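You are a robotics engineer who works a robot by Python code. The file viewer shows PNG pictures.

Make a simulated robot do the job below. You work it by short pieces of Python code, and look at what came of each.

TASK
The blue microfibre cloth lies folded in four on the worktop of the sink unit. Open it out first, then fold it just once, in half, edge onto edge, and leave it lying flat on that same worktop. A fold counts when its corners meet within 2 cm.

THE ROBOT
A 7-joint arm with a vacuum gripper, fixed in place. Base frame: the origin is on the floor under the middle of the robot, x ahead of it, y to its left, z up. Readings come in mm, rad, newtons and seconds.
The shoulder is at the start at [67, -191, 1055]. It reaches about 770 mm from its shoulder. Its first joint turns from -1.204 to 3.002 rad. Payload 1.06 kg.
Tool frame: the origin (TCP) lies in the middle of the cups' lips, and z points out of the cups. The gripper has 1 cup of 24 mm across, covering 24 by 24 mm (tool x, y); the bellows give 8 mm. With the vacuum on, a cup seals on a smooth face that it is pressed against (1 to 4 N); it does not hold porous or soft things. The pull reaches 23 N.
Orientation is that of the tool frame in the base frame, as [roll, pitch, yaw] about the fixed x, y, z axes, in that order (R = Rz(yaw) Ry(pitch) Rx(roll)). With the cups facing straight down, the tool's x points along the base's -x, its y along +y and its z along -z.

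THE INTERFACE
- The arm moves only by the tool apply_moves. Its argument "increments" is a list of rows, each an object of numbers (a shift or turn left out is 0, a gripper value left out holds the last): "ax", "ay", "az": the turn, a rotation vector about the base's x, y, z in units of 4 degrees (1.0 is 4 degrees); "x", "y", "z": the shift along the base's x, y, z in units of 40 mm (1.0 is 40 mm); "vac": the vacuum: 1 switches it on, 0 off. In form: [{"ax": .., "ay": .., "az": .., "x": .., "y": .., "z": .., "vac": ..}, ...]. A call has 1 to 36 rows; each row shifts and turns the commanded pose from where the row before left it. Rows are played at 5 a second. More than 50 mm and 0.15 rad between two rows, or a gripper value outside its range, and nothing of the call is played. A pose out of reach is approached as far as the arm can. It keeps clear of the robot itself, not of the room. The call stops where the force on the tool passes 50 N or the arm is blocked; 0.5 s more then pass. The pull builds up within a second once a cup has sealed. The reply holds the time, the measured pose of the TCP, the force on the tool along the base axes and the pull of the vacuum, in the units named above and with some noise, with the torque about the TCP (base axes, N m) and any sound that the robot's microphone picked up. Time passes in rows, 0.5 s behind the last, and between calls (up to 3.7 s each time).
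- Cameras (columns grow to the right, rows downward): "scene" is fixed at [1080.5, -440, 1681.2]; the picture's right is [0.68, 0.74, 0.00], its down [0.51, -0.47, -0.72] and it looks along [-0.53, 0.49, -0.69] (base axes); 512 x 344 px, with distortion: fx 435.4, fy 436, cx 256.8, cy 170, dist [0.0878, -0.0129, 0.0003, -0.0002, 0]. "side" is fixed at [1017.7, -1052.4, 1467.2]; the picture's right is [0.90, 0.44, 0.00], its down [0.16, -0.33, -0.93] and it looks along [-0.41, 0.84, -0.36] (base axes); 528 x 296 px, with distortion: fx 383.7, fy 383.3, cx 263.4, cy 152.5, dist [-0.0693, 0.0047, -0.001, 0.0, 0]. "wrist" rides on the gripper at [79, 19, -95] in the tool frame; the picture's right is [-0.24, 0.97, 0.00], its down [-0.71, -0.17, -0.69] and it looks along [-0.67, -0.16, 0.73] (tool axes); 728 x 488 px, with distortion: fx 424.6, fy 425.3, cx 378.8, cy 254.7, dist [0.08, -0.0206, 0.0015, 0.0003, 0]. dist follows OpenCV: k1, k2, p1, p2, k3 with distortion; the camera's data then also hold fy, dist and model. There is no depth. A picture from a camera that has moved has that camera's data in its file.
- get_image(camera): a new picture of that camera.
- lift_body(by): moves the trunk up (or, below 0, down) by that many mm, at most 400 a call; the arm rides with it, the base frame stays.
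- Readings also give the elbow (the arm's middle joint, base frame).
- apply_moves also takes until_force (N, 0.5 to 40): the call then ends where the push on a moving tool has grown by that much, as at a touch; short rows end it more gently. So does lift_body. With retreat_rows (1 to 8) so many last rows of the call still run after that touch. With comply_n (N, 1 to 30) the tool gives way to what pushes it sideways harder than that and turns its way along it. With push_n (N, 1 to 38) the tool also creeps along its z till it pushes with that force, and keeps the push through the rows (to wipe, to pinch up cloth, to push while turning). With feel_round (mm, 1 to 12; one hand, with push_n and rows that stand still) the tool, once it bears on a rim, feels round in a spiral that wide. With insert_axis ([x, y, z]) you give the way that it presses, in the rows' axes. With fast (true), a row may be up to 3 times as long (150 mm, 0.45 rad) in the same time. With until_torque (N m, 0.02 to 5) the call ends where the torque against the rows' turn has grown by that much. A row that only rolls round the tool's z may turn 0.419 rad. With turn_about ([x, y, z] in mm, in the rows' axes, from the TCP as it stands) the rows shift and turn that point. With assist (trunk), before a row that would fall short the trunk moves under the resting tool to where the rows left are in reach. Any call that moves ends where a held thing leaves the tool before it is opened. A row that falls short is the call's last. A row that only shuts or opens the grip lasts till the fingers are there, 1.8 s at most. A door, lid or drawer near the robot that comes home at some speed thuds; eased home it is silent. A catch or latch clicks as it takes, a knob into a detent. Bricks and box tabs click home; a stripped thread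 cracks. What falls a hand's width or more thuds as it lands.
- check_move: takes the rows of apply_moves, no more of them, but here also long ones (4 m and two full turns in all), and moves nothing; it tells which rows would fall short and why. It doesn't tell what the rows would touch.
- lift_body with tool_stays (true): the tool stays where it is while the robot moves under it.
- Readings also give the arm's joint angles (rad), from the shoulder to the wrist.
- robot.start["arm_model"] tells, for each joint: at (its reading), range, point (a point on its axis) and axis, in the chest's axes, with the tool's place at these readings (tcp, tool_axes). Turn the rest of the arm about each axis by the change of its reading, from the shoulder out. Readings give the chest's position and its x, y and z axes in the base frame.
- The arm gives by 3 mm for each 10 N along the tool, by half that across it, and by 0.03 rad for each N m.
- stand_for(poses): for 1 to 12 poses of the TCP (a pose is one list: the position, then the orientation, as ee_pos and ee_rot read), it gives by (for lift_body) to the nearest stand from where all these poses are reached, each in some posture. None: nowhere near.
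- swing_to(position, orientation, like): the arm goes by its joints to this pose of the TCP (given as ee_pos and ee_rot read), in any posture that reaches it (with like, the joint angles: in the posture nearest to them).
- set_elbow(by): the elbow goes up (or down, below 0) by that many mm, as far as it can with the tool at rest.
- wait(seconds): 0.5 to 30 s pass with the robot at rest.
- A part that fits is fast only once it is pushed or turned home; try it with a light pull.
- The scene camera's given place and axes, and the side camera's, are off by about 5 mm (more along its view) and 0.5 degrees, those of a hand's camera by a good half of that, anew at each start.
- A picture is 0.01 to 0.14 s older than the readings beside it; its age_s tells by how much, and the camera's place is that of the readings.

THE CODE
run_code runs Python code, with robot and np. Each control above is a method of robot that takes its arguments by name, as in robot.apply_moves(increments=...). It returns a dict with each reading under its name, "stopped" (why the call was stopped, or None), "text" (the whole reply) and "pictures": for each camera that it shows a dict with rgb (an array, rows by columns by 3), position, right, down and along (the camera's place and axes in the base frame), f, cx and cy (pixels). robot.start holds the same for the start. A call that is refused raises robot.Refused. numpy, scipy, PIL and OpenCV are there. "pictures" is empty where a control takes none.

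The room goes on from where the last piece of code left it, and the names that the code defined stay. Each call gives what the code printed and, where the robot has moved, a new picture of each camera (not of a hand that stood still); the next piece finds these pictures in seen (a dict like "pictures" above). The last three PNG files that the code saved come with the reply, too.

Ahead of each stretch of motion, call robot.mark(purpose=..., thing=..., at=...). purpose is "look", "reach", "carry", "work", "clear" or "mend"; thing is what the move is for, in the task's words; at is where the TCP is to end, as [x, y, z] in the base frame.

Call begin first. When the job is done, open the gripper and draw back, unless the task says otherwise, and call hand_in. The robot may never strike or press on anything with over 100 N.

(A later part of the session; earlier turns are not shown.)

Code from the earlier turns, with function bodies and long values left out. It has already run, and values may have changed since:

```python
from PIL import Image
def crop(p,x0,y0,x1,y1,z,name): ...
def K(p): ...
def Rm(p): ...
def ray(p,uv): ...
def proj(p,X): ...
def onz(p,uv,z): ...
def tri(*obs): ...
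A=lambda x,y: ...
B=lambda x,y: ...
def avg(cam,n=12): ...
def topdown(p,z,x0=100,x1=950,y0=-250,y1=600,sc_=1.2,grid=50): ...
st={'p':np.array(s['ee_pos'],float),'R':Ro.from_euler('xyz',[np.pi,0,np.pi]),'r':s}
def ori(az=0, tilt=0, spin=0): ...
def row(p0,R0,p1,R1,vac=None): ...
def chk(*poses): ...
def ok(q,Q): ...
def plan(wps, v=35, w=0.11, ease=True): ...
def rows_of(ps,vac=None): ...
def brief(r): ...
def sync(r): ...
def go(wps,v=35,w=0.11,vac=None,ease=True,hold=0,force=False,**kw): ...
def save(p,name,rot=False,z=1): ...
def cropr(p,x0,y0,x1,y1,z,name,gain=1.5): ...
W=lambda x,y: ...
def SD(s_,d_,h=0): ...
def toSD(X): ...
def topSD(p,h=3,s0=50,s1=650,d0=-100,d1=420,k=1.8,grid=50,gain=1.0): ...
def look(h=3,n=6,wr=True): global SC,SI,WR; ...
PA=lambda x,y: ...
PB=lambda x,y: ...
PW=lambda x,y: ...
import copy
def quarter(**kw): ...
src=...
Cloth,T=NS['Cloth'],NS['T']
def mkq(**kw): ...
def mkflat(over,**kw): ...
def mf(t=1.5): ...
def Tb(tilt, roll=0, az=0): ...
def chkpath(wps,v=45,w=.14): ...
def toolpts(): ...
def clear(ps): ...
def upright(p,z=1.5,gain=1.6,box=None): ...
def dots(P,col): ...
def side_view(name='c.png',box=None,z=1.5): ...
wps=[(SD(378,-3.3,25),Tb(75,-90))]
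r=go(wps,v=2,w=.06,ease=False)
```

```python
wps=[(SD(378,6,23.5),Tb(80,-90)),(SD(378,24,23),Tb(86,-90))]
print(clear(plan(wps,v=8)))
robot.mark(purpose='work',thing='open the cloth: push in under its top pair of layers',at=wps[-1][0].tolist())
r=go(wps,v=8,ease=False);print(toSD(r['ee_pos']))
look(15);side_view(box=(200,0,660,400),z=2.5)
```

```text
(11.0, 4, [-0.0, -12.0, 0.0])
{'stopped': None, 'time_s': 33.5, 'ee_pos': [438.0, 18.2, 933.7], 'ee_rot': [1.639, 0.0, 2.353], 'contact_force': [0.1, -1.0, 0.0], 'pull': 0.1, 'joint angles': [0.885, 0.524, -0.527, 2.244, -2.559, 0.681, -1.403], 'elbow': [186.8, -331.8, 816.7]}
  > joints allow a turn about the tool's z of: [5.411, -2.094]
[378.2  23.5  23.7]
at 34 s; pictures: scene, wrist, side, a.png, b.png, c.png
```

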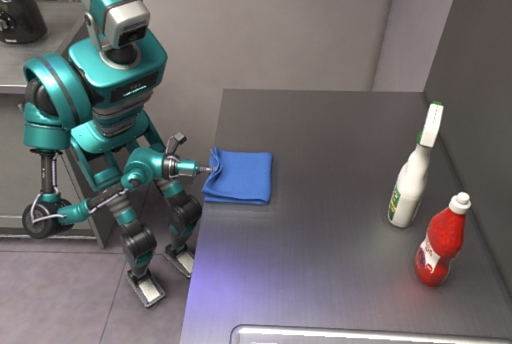

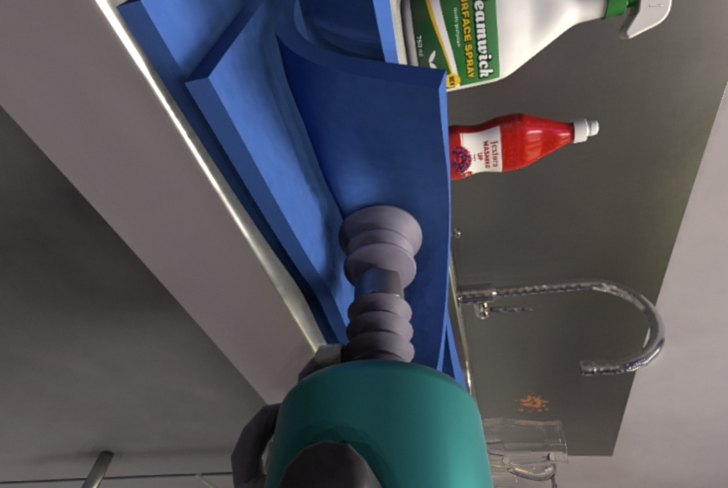

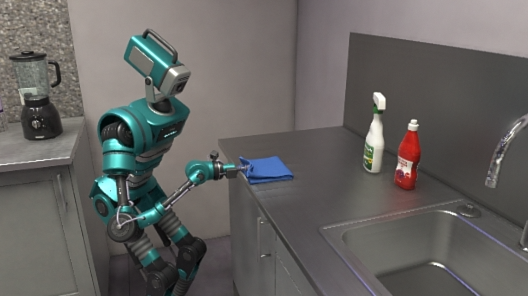

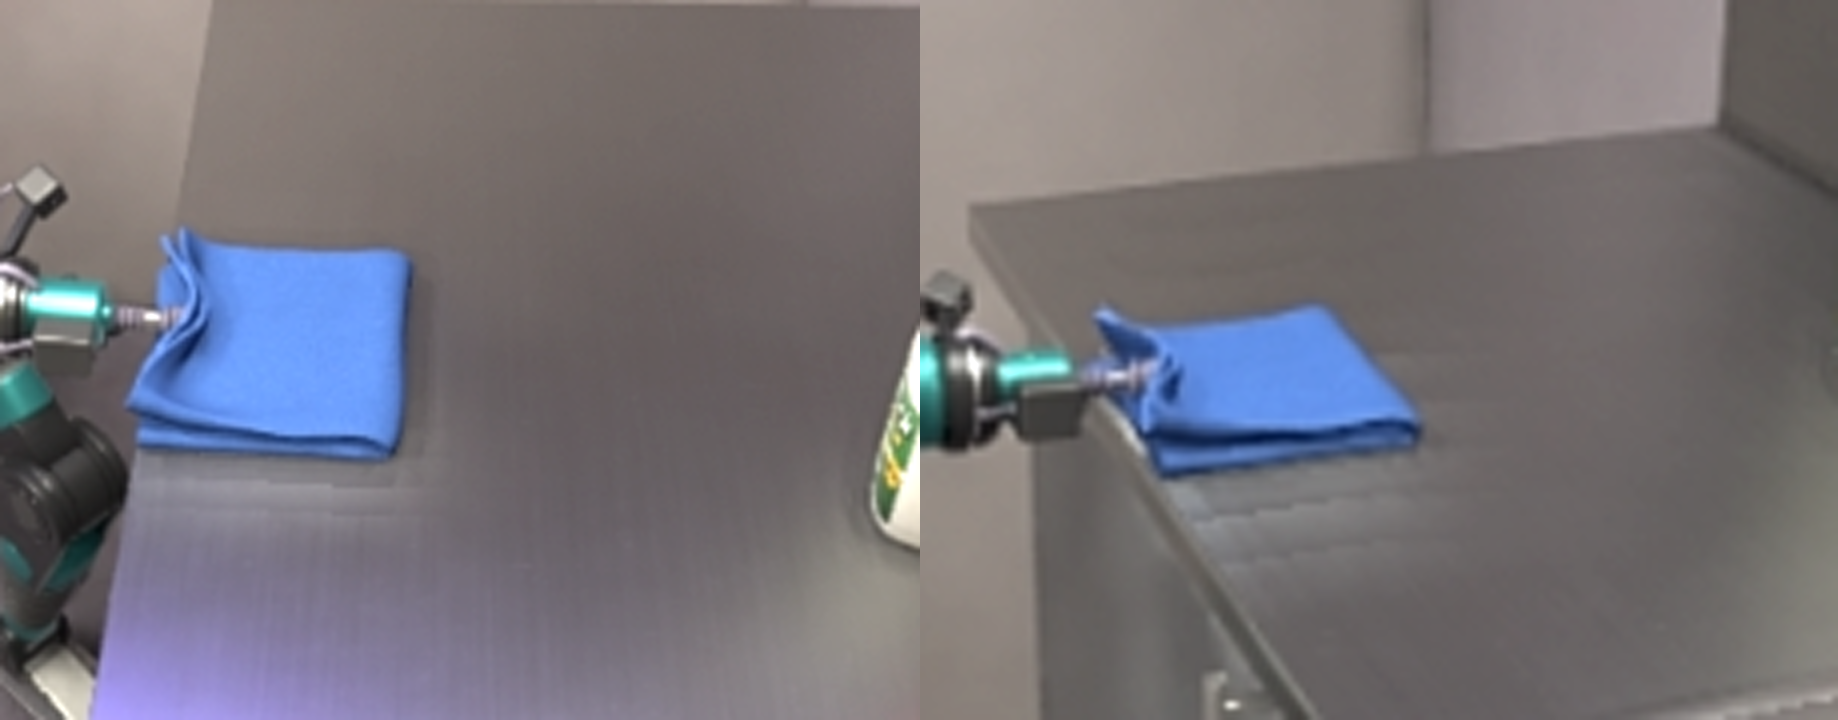

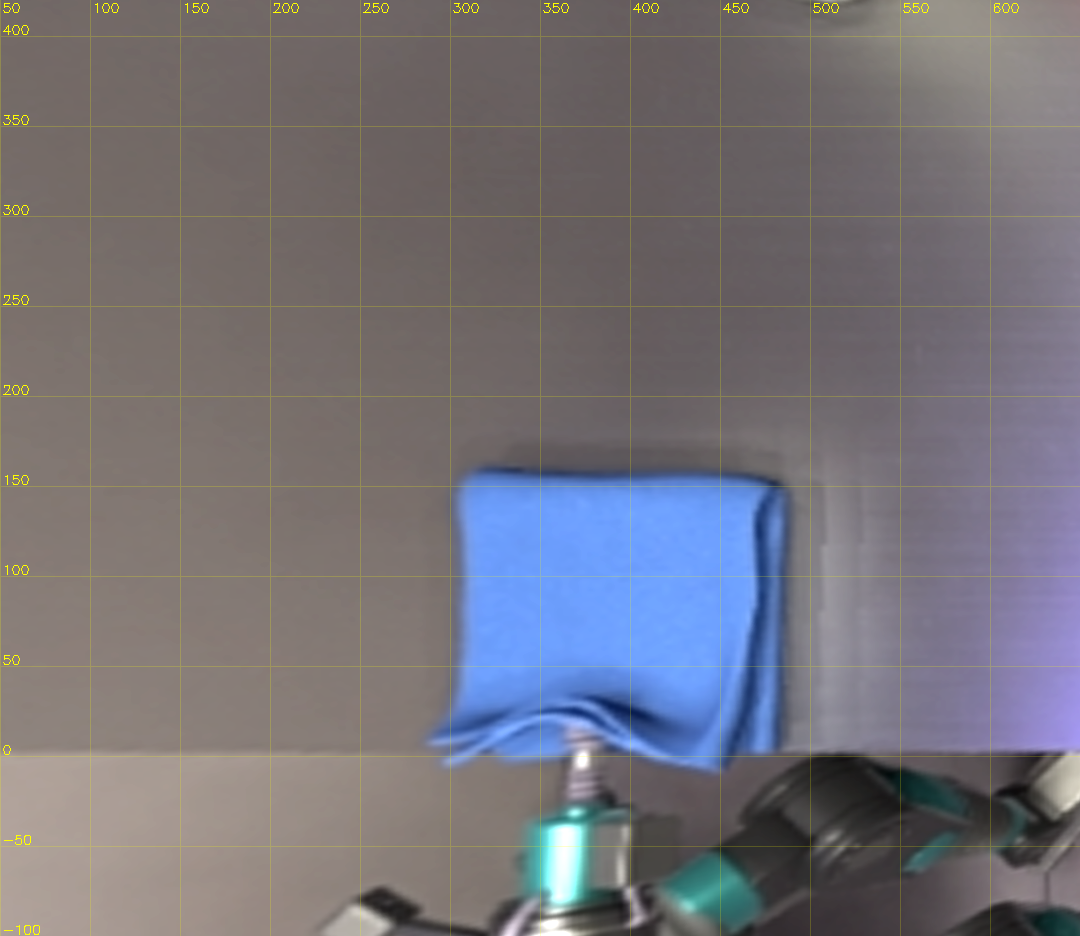

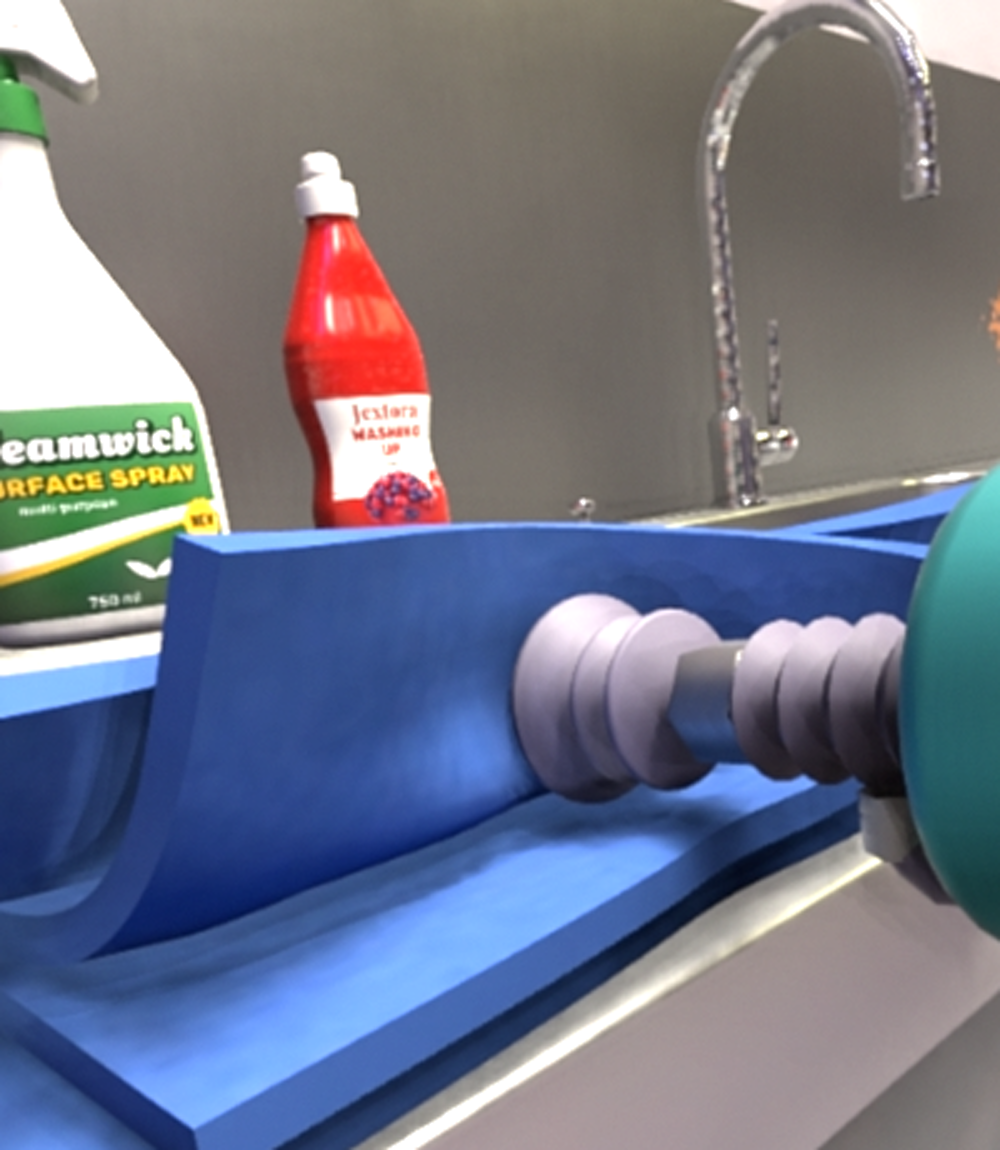

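```python
def Ts(tilt,roll=-90,az=0): return T(90+az,tilt,90+az+roll)
def mkq(**kw):
    c=Cloth(N=17,L=320,th=4.4,mt=.39,**kw);c.fold(0,163,5.5,1);c.move(t=.2,snap=0);c.fold(1,155,13.5,1);c.x[...,0]+=314;c.x[...,1]+=30;c.move(t=.5,snap=0);c.x[...,1]-=c.x[:,0,1].min()-2;c.move(t=.2,snap=0);return c
outs=[];ST={}
for Lg in (18,28):
    c=mkq(Lg=Lg,mc=.8,mu=1.);print(c.corners(),c.x[...,2].max().round(),c.x[...,1].max().round())
    c.put((378,-3,-26),Ts(90));c.move((378,-3,24),Ts(80),v=100);c.move((378,24,23.5),Ts(86),v=60);c.move(t=.1);ST[Lg]=c
    outs.append(np.hstack([c.draw(c.frames[-1],v,W=450,k=2,c=(390,60,20)) for v in ((-140,8),(-10,25),(-90,89))]))
Image.fromarray(np.vstack(outs)).save('a.png')
```

```text
[[316.   6.  14.]
 [316.   5.   9.]
 [317.   2.  -1.]
 [316.  -0.   3.]] 15.0 163.0
[[316.   4.   8.]
 [315.   7.  12.]
 [316.   2.  -1.]
 [317.  -0.   3.]] 15.0 164.0
at 34 s; pictures: a.png
```

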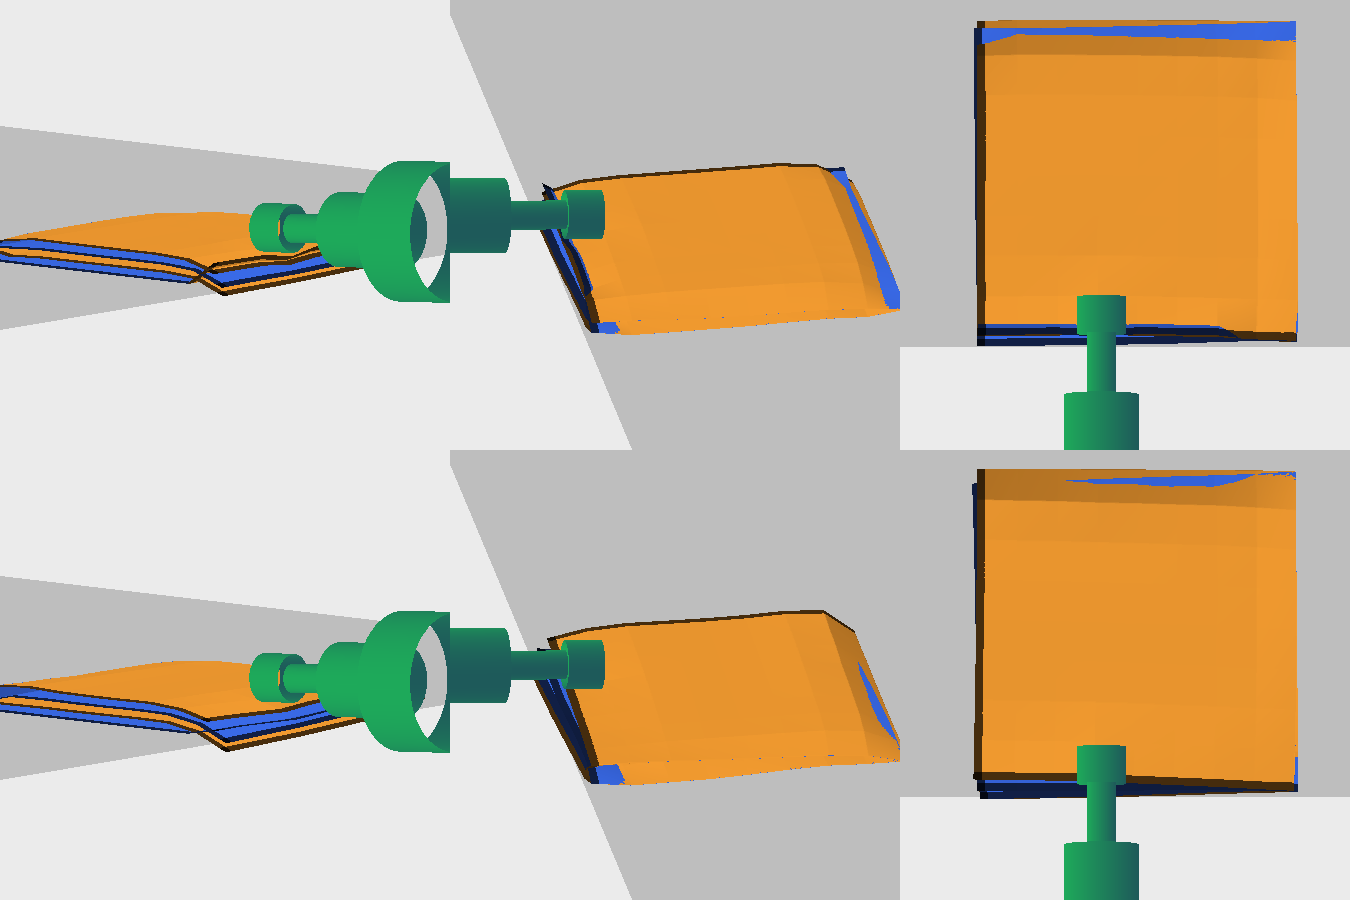

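```python
src2=src.replace("def __init__(s,N=21,L=325,","def __init__(s,N=21,N1=None,L=325,").replace("g=np.linspace(0,L,N);s.uv=np.stack(np.meshgrid(g,g,indexing='ij'),-1)","N1=s.N1=N1 or N;g=np.linspace(0,L,N);s.uv=np.stack(np.meshgrid(g[:N1],g,indexing='ij'),-1)").replace("np.full((N,N,1),th/2)","np.full((N1,N,1),th/2)").replace("I=np.arange(N*N).reshape(N,N)","I=np.arange(N1*N).reshape(N1,N)").replace("M=N*N","M=s.N1*N").replace("X=np.einsum('ai,ibk->abk',Wm,","g1=np.linspace(0,s.N1-1,n*s.N1//s.N);W1=np.maximum(0,1-np.abs(g1[:,None]-np.arange(s.N1)));X=np.einsum('ai,ibk->abk',W1,")
NS={};exec(src2,NS);Cloth,T=NS['Cloth'],NS['T']
def mkp(**kw):
    c=Cloth(N=17,N1=9,L=320,th=8,mt=.39,dt=.002,**kw);c.fold(1,156,10,1);c.x[...,0]+=318;c.x[...,1]+=30;c.move(t=.5,snap=0);c.x[...,1]-=c.x[:,0,1].min()-4;c.move(t=.2,snap=0);return c
outs=[];ST={}
for Lg in (18,24,32):
    c=mkp(Lg=Lg,mc=.8,mu=1.,shear=1);print(c.corners().tolist(),c.x[...,2].max().round(),c.x[...,1].max().round())
    c.put((378,-3,-26),Ts(90));c.move((378,-3,24),Ts(80),v=100);ST[Lg]=copy.deepcopy(c);c.move((378,24,23.5),Ts(86),v=60);c.move(t=.1)
    outs.append(np.hstack([c.draw(c.frames[f],v,W=380,k=1.7,c=(390,60,20)) for f,v in ((-3,(-140,8)),(-1,(-140,8)),(-1,(-10,25)),(-1,(-90,89)))]));print(c.x[:,-1].round().tolist())
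Image.fromarray(np.vstack(outs)).save('a.png')
print('L2 corner',toSD(tri((WR,(200+460-1-535/2.5,205/2.5)),(SC,PA(163,236)),(SI,PB(1098,313)))[0]))
```

```text
[[318.0, 4.0, 3.0], [318.0, -0.0, 10.0], [478.0, 4.0, 3.0], [478.0, -0.0, 10.0]] 16.0 160.0
[[321.0, 11.0, 23.0], [341.0, 16.0, 24.0], [360.0, 24.0, 24.0], [378.0, 33.0, 25.0], [396.0, 23.0, 24.0], [414.0, 15.0, 21.0], [434.0, 10.0, 18.0], [454.0, 7.0, 16.0], [473.0, 5.0, 11.0]]
[[318.0, 4.0, 3.0], [318.0, 3.0, 11.0], [478.0, 4.0, 3.0], [478.0, 3.0, 11.0]] 12.0 163.0
[[320.0, 10.0, 11.0], [340.0, 11.0, 11.0], [360.0, 14.0, 11.0], [378.0, 21.0, 4.0], [397.0, 20.0, 5.0], [416.0, 13.0, 11.0], [435.0, 10.0, 11.0], [456.0, 9.0, 11.0], [476.0, 8.0, 11.0]]
[[318.0, 4.0, 3.0], [318.0, 4.0, 11.0], [478.0, 4.0, 3.0], [478.0, 4.0, 11.0]] 12.0 163.0
[[318.0, 9.0, 11.0], [338.0, 9.0, 11.0], [358.0, 9.0, 11.0], [377.0, 10.0, 6.0], [397.0, 9.0, 11.0], [417.0, 8.0, 11.0], [437.0, 8.0, 11.0], [457.0, 7.0, 11.0], [477.0, 7.0, 11.0]]
L2 corner [331.3   2.8  48.7]
at 34 s; pictures: a.png
```

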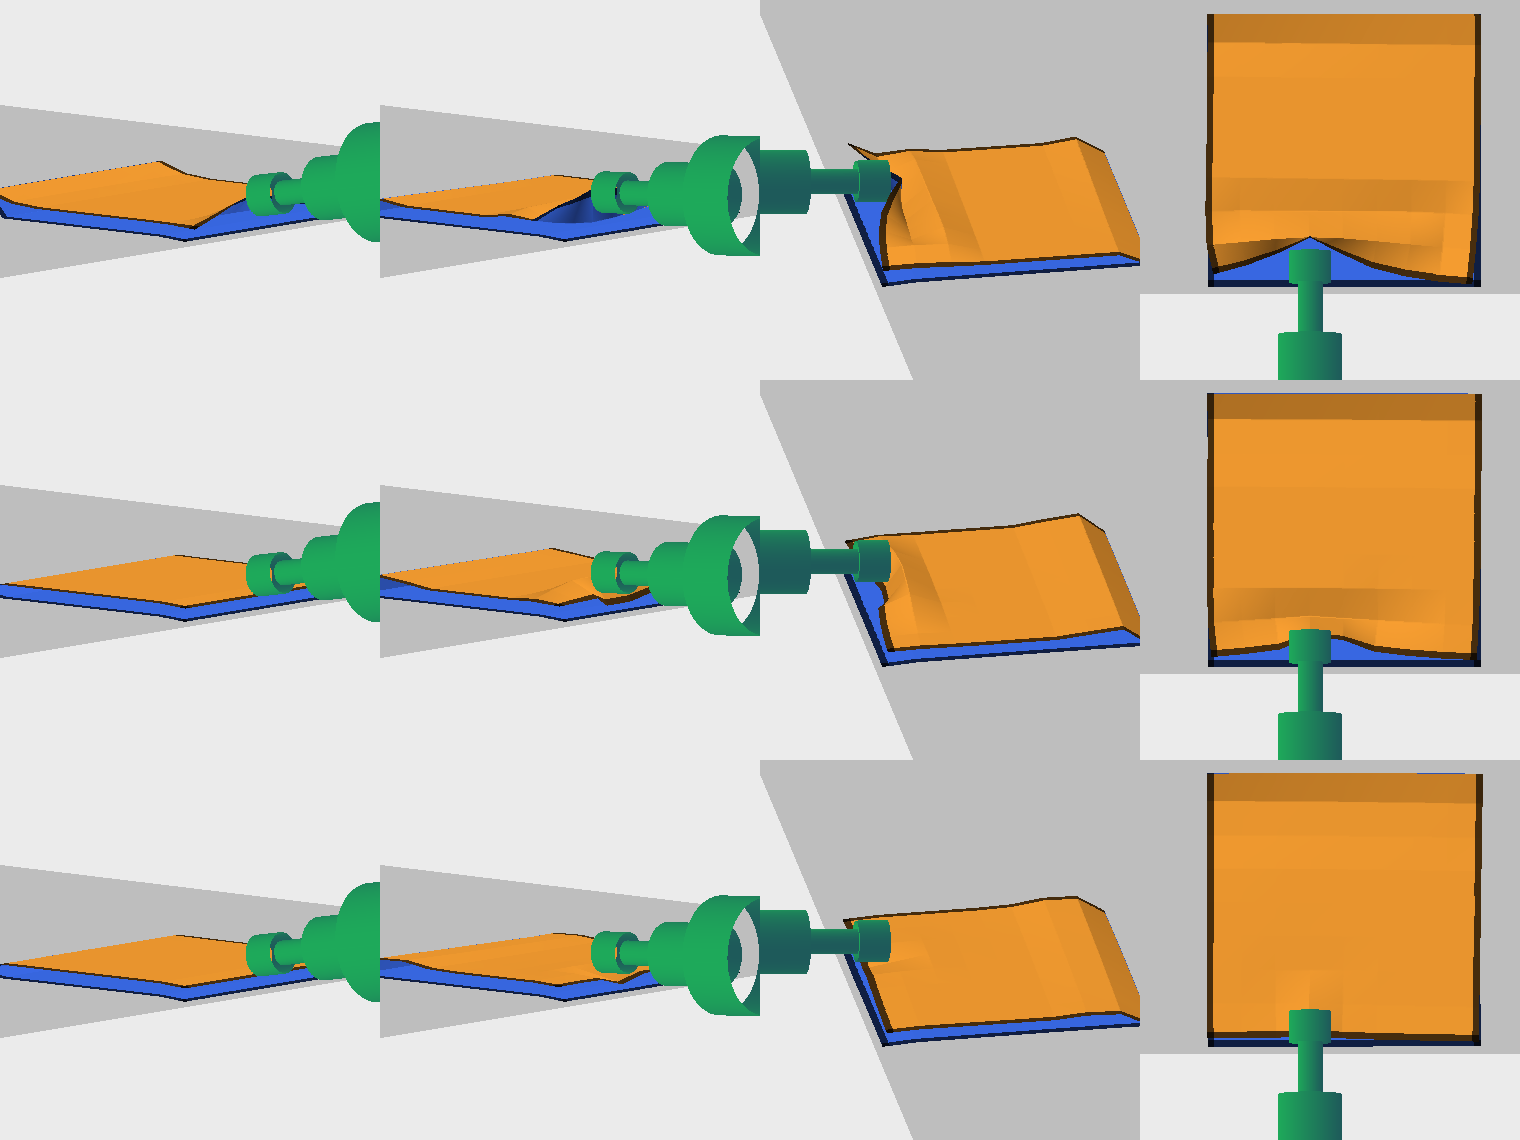

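```python
src3=src2.replace("c=(y[:-2]-2*y[1:-1]+y[2:])*s.B;","c=s.bend(y[:-2]-2*y[1:-1]+y[2:]);").replace("c=(y[:,:-2]-2*y[:,1:-1]+y[:,2:])*s.B;","c=s.bend(y[:,:-2]-2*y[:,1:-1]+y[:,2:]);").replace("    def cand(s):","""    def bend(s,c):
        t=2*np.arcsin(np.clip(nrm(c)/(2*s.h),1e-4,.93));return c*(s.B*t/np.sin(t))[...,None]
    def cand(s):""").replace("y=x+v*.004","y=x+v*.002")
NS={};exec(src3,NS);Cloth,T=NS['Cloth'],NS['T']
def mkp(**kw):
    c=Cloth(N=17,N1=9,L=320,th=8,mt=.39,dt=.0016,**kw);c.fold(1,151,10,1);c.x[...,0]+=318;c.x[...,1]+=40;c.move(t=.5,snap=0);c.x[...,1]-=c.x[:,0,1].min()-5;c.move(t=.15,snap=0);return c
outs=[];ST={}
for Lg in (16,22,29):
    c=mkp(Lg=Lg,mc=.8,mu=1.,shear=1);print(c.corners().tolist(),c.x[...,2].max().round(),c.x[...,1].max().round())
    c.put((378,-3,-26),Ts(90));c.move((378,-3,24),Ts(80),v=100);ST[Lg]=copy.deepcopy(c);c.move((378,24,23.5),Ts(86),v=60);c.move(t=.1)
    outs.append(np.hstack([c.draw(c.frames[f],v,W=380,k=1.7,c=(390,60,20)) for f,v in ((-3,(-140,8)),(-1,(-140,8)),(-1,(-10,25)),(-1,(-90,89)))]));print(c.x[:,-1].round().tolist(),c.x[0,0].round())
Image.fromarray(np.vstack(outs)).save('a.png')
```

```text
[[318.0, 5.0, 3.0], [318.0, -14.0, -0.0], [478.0, 5.0, 3.0], [478.0, -14.0, -0.0]] 24.0 145.0
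[[334.0, -3.0, 14.0], [347.0, -1.0, 28.0], [364.0, 2.0, 39.0], [381.0, 8.0, 49.0], [400.0, 7.0, 46.0], [418.0, 1.0, 38.0], [436.0, -4.0, 31.0], [454.0, -9.0, 22.0], [473.0, -11.0, 16.0]] [318.   5.   3.]
[[318.0, 5.0, 3.0], [318.0, -14.0, -0.0], [478.0, 5.0, 3.0], [478.0, -15.0, 1.0]] 24.0 145.0
[[330.0, -4.0, 17.0], [346.0, -2.0, 29.0], [363.0, 2.0, 40.0], [380.0, 6.0, 48.0], [399.0, 3.0, 41.0], [417.0, -2.0, 33.0], [435.0, -5.0, 26.0], [454.0, -8.0, 19.0], [473.0, -9.0, 11.0]] [318.   5.   3.]
[[318.0, 5.0, 3.0], [318.0, -15.0, 4.0], [478.0, 5.0, 3.0], [478.0, -15.0, 4.0]] 27.0 145.0
[[330.0, 2.0, 11.0], [345.0, 5.0, 24.0], [362.0, 8.0, 35.0], [380.0, 10.0, 43.0], [399.0, 8.0, 36.0], [417.0, 5.0, 27.0], [436.0, 3.0, 20.0], [455.0, 2.0, 14.0], [475.0, 1.0, 10.0]] [318.   5.   3.]
at 34 s; pictures: a.png
```

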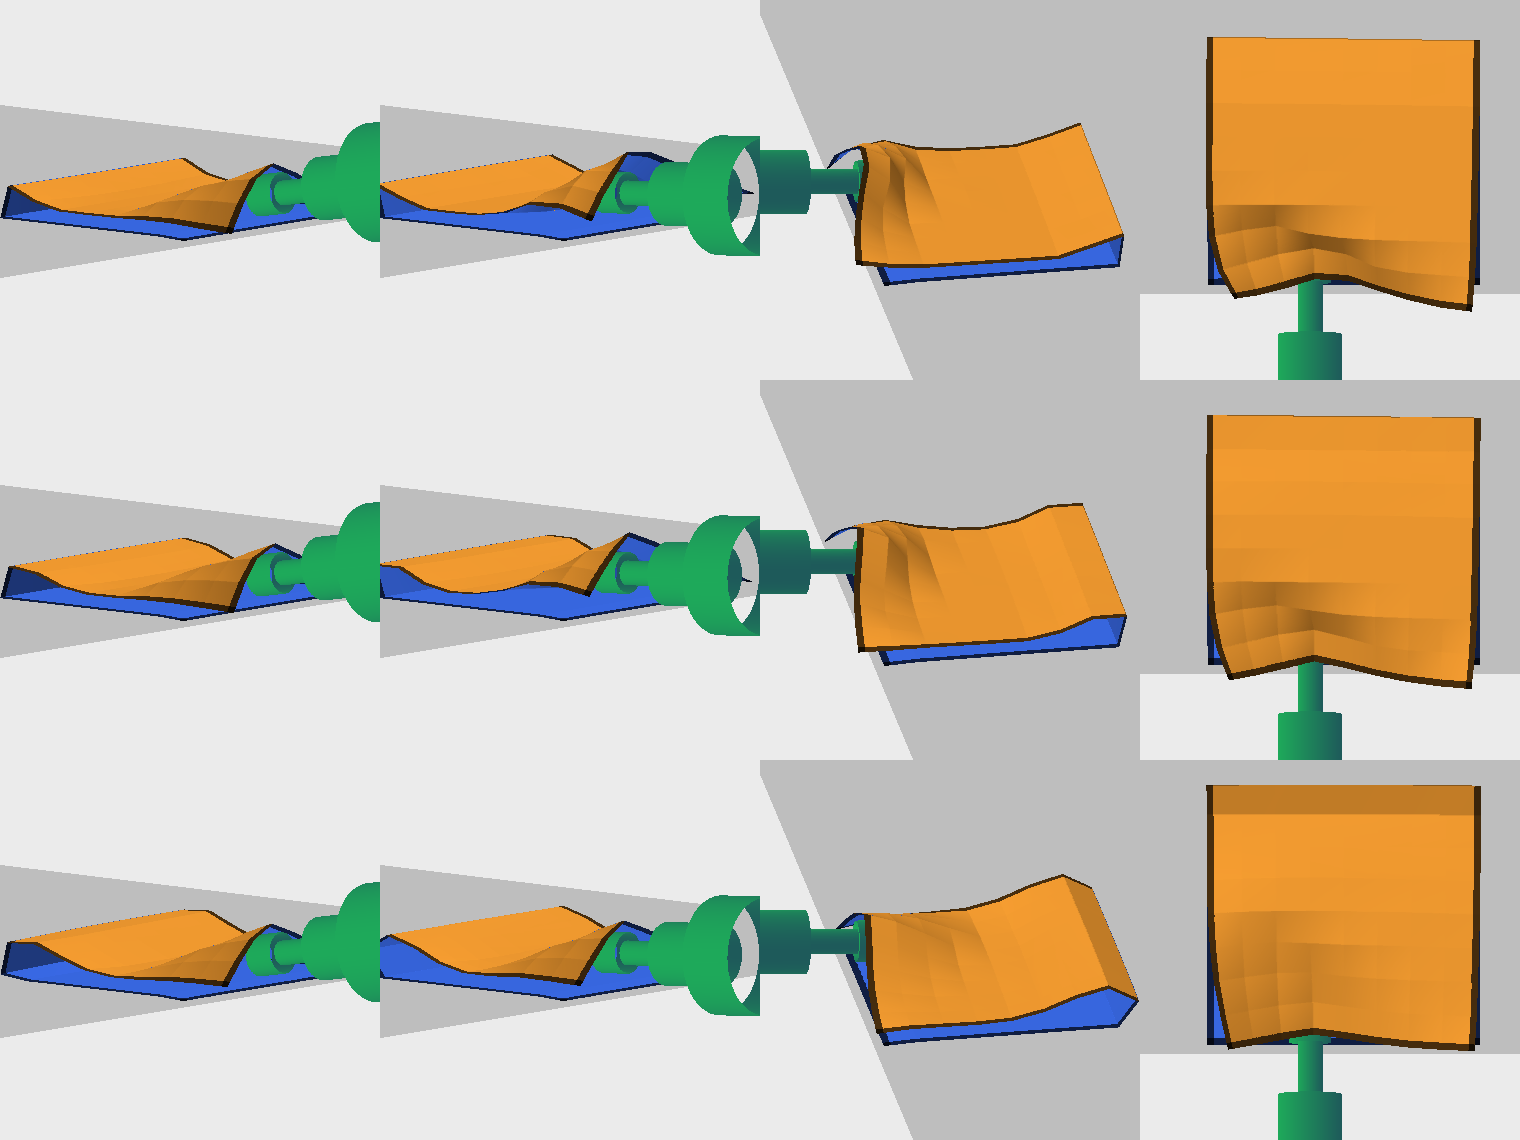

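```python
def play(ps,**kw):
    rows=rows_of(ps);assert len(rows)<=36,len(rows)
    c=robot.check_move(increments=rows)['text']
    if 'every row is in reach' not in c: print('NOT MOVED',c);return None
    r=robot.apply_moves(increments=rows,**kw);brief(r);print('at',toSD(r['ee_pos']))
    if r['stopped'] or np.linalg.norm(np.array(r['ee_pos'])-ps[-1][0])>6: sync(r)
    else: st['p'],st['R']=ps[-1];st['r']=r
    return r
def P_(s_,d_,h,tilt,roll=-90,az=0): return (SD(s_,d_,h),Tb(tilt,roll,az))
ps=[P_(378,15,23,84),P_(378,7,23,83),P_(395,6,23,82),P_(412,8,23,82),P_(392,12,23,81),P_(370,15,23,80),P_(391,19,23,79),P_(412,22,23,78),P_(392,26,23,78),P_(378,28,23,78)]
print(clear(ps))
robot.mark(purpose='work',thing='open the cloth: work the cup in under its top pair of layers',at=ps[-1][0].tolist())
r=play(ps)
look(15);side_view(box=(200,0,660,400),z=2.5)
```

```text
(11.1, 1, [-0.0, -12.0, 0.0])
{'stopped': None, 'time_s': 35.9, 'ee_pos': [440.7, 20.9, 931.4], 'ee_rot': [1.777, 0.007, 2.353], 'contact_force': [0.0, -0.5, -0.1], 'pull': 0.0, 'joint angles': [0.972, 0.508, -0.541, 2.253, -2.527, 0.887, -1.375], 'elbow': [211.4, -325.8, 823.3]}
  > joints allow a turn about the tool's z of: [5.411, -2.443]
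at [378.2  27.3  21.4]
at 36 s; pictures: scene, wrist, side, a.png, b.png, c.png
```

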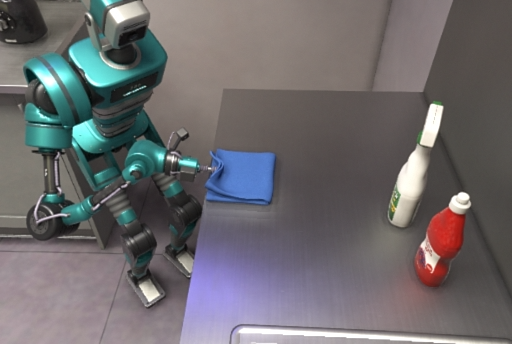

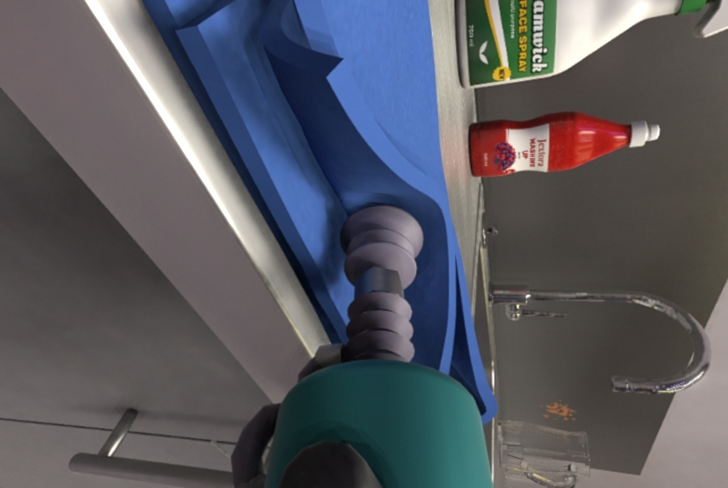

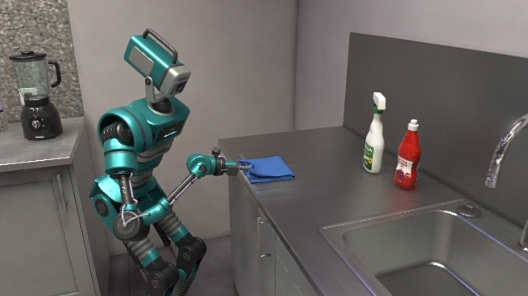

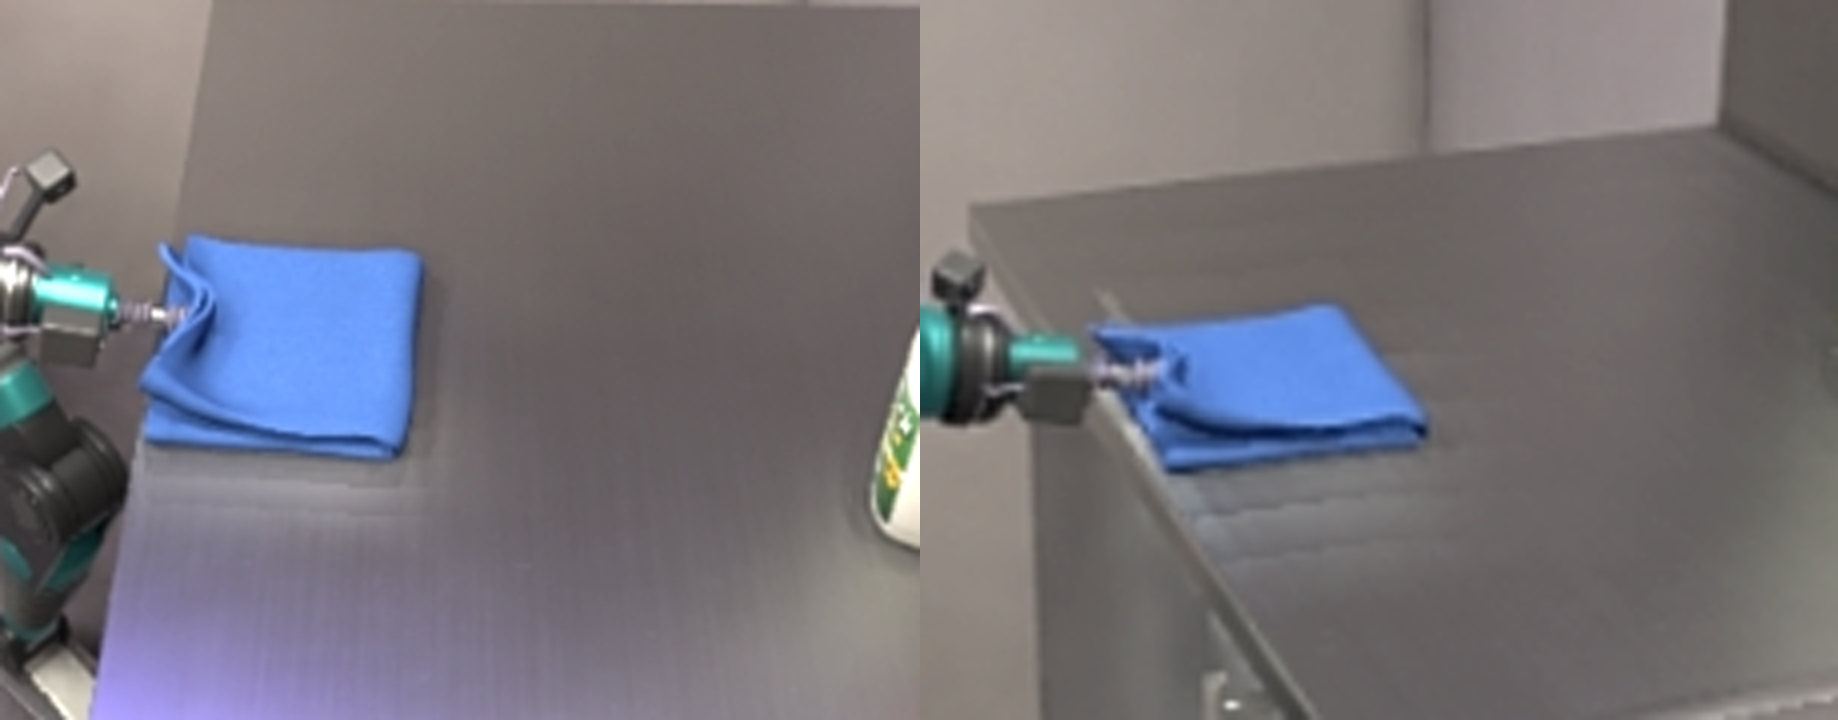

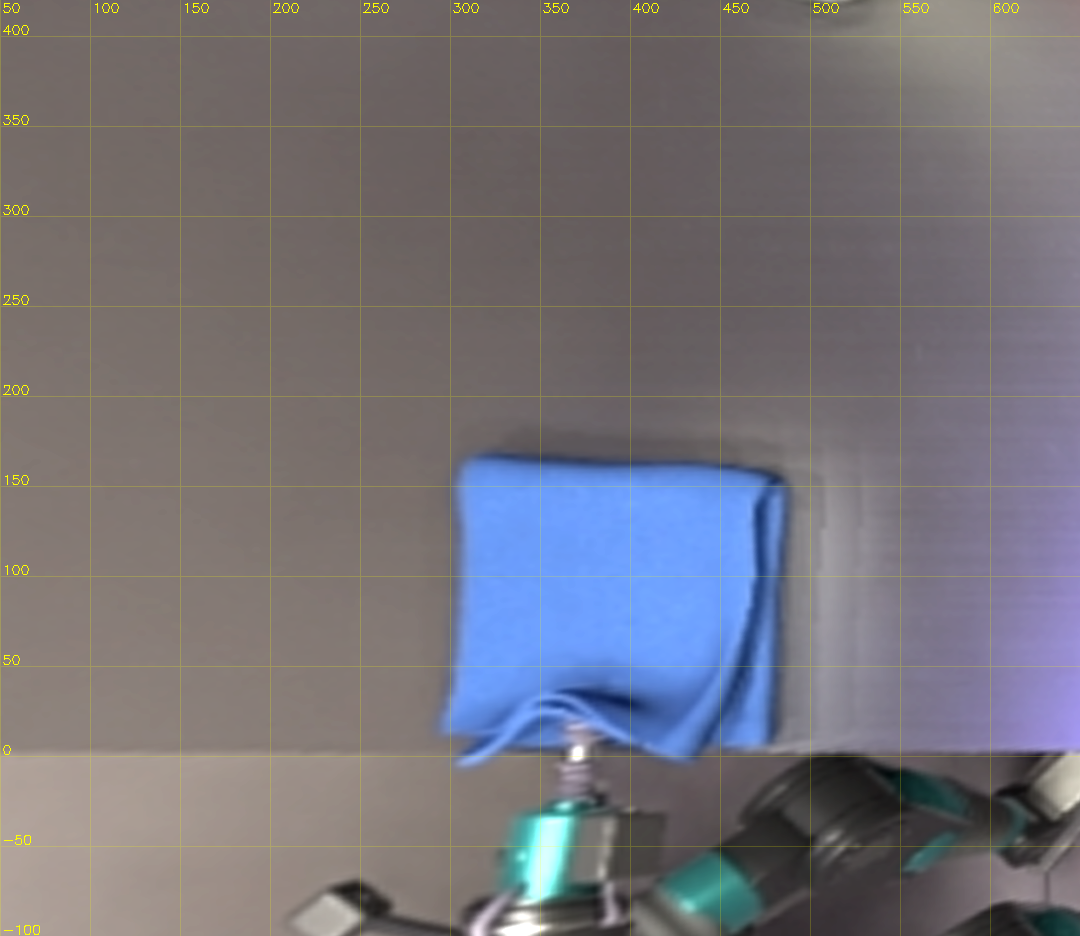

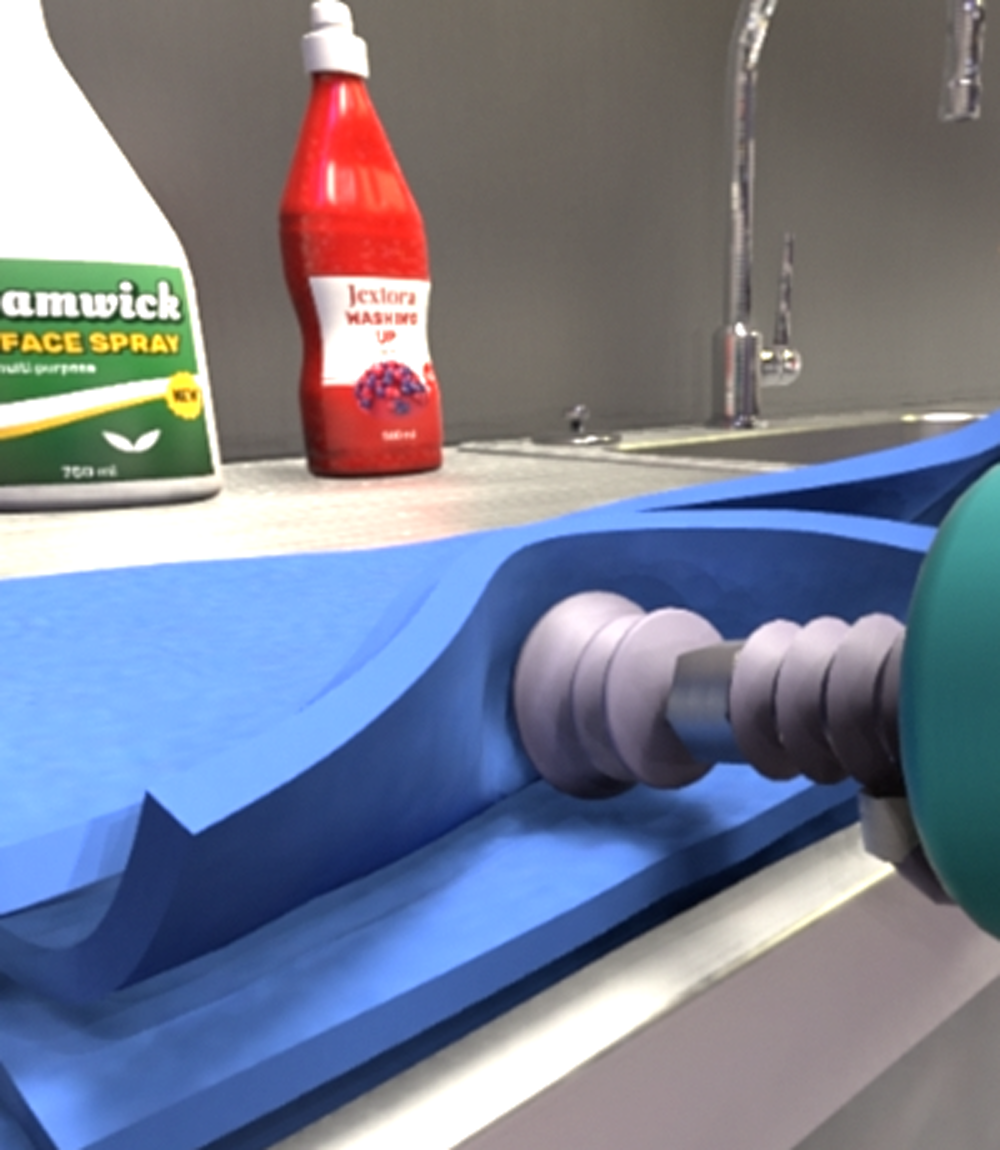

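```python
wps=[P_(380,37,38,86),P_(383,52,55,95)]
ps=plan(wps,v=12,ease=False);print(clear(ps))
robot.mark(purpose='work',thing='open the cloth: turn its top pair of layers over',at=ps[-1][0].tolist())
r=play(ps)
look(15);side_view(box=(150,0,660,420),z=2.3)
```

```text
(18.3, 2, [0.0, -29.0, -50.0])
{'stopped': None, 'time_s': 37.3, 'ee_pos': [462.0, 34.5, 964.6], 'ee_rot': [1.481, 0.001, 2.354], 'contact_force': [1.2, -0.5, -0.5], 'pull': 0.0, 'joint angles': [0.948, 0.449, -0.548, 2.15, -2.587, 0.531, -1.415], 'elbow': [205.1, -310.7, 815.9]}
  > joints allow a turn about the tool's z of: [5.585, -1.92]
at [383.6  52.   54.6]
at 37 s; pictures: scene, wrist, side, a.png, b.png, c.png
```

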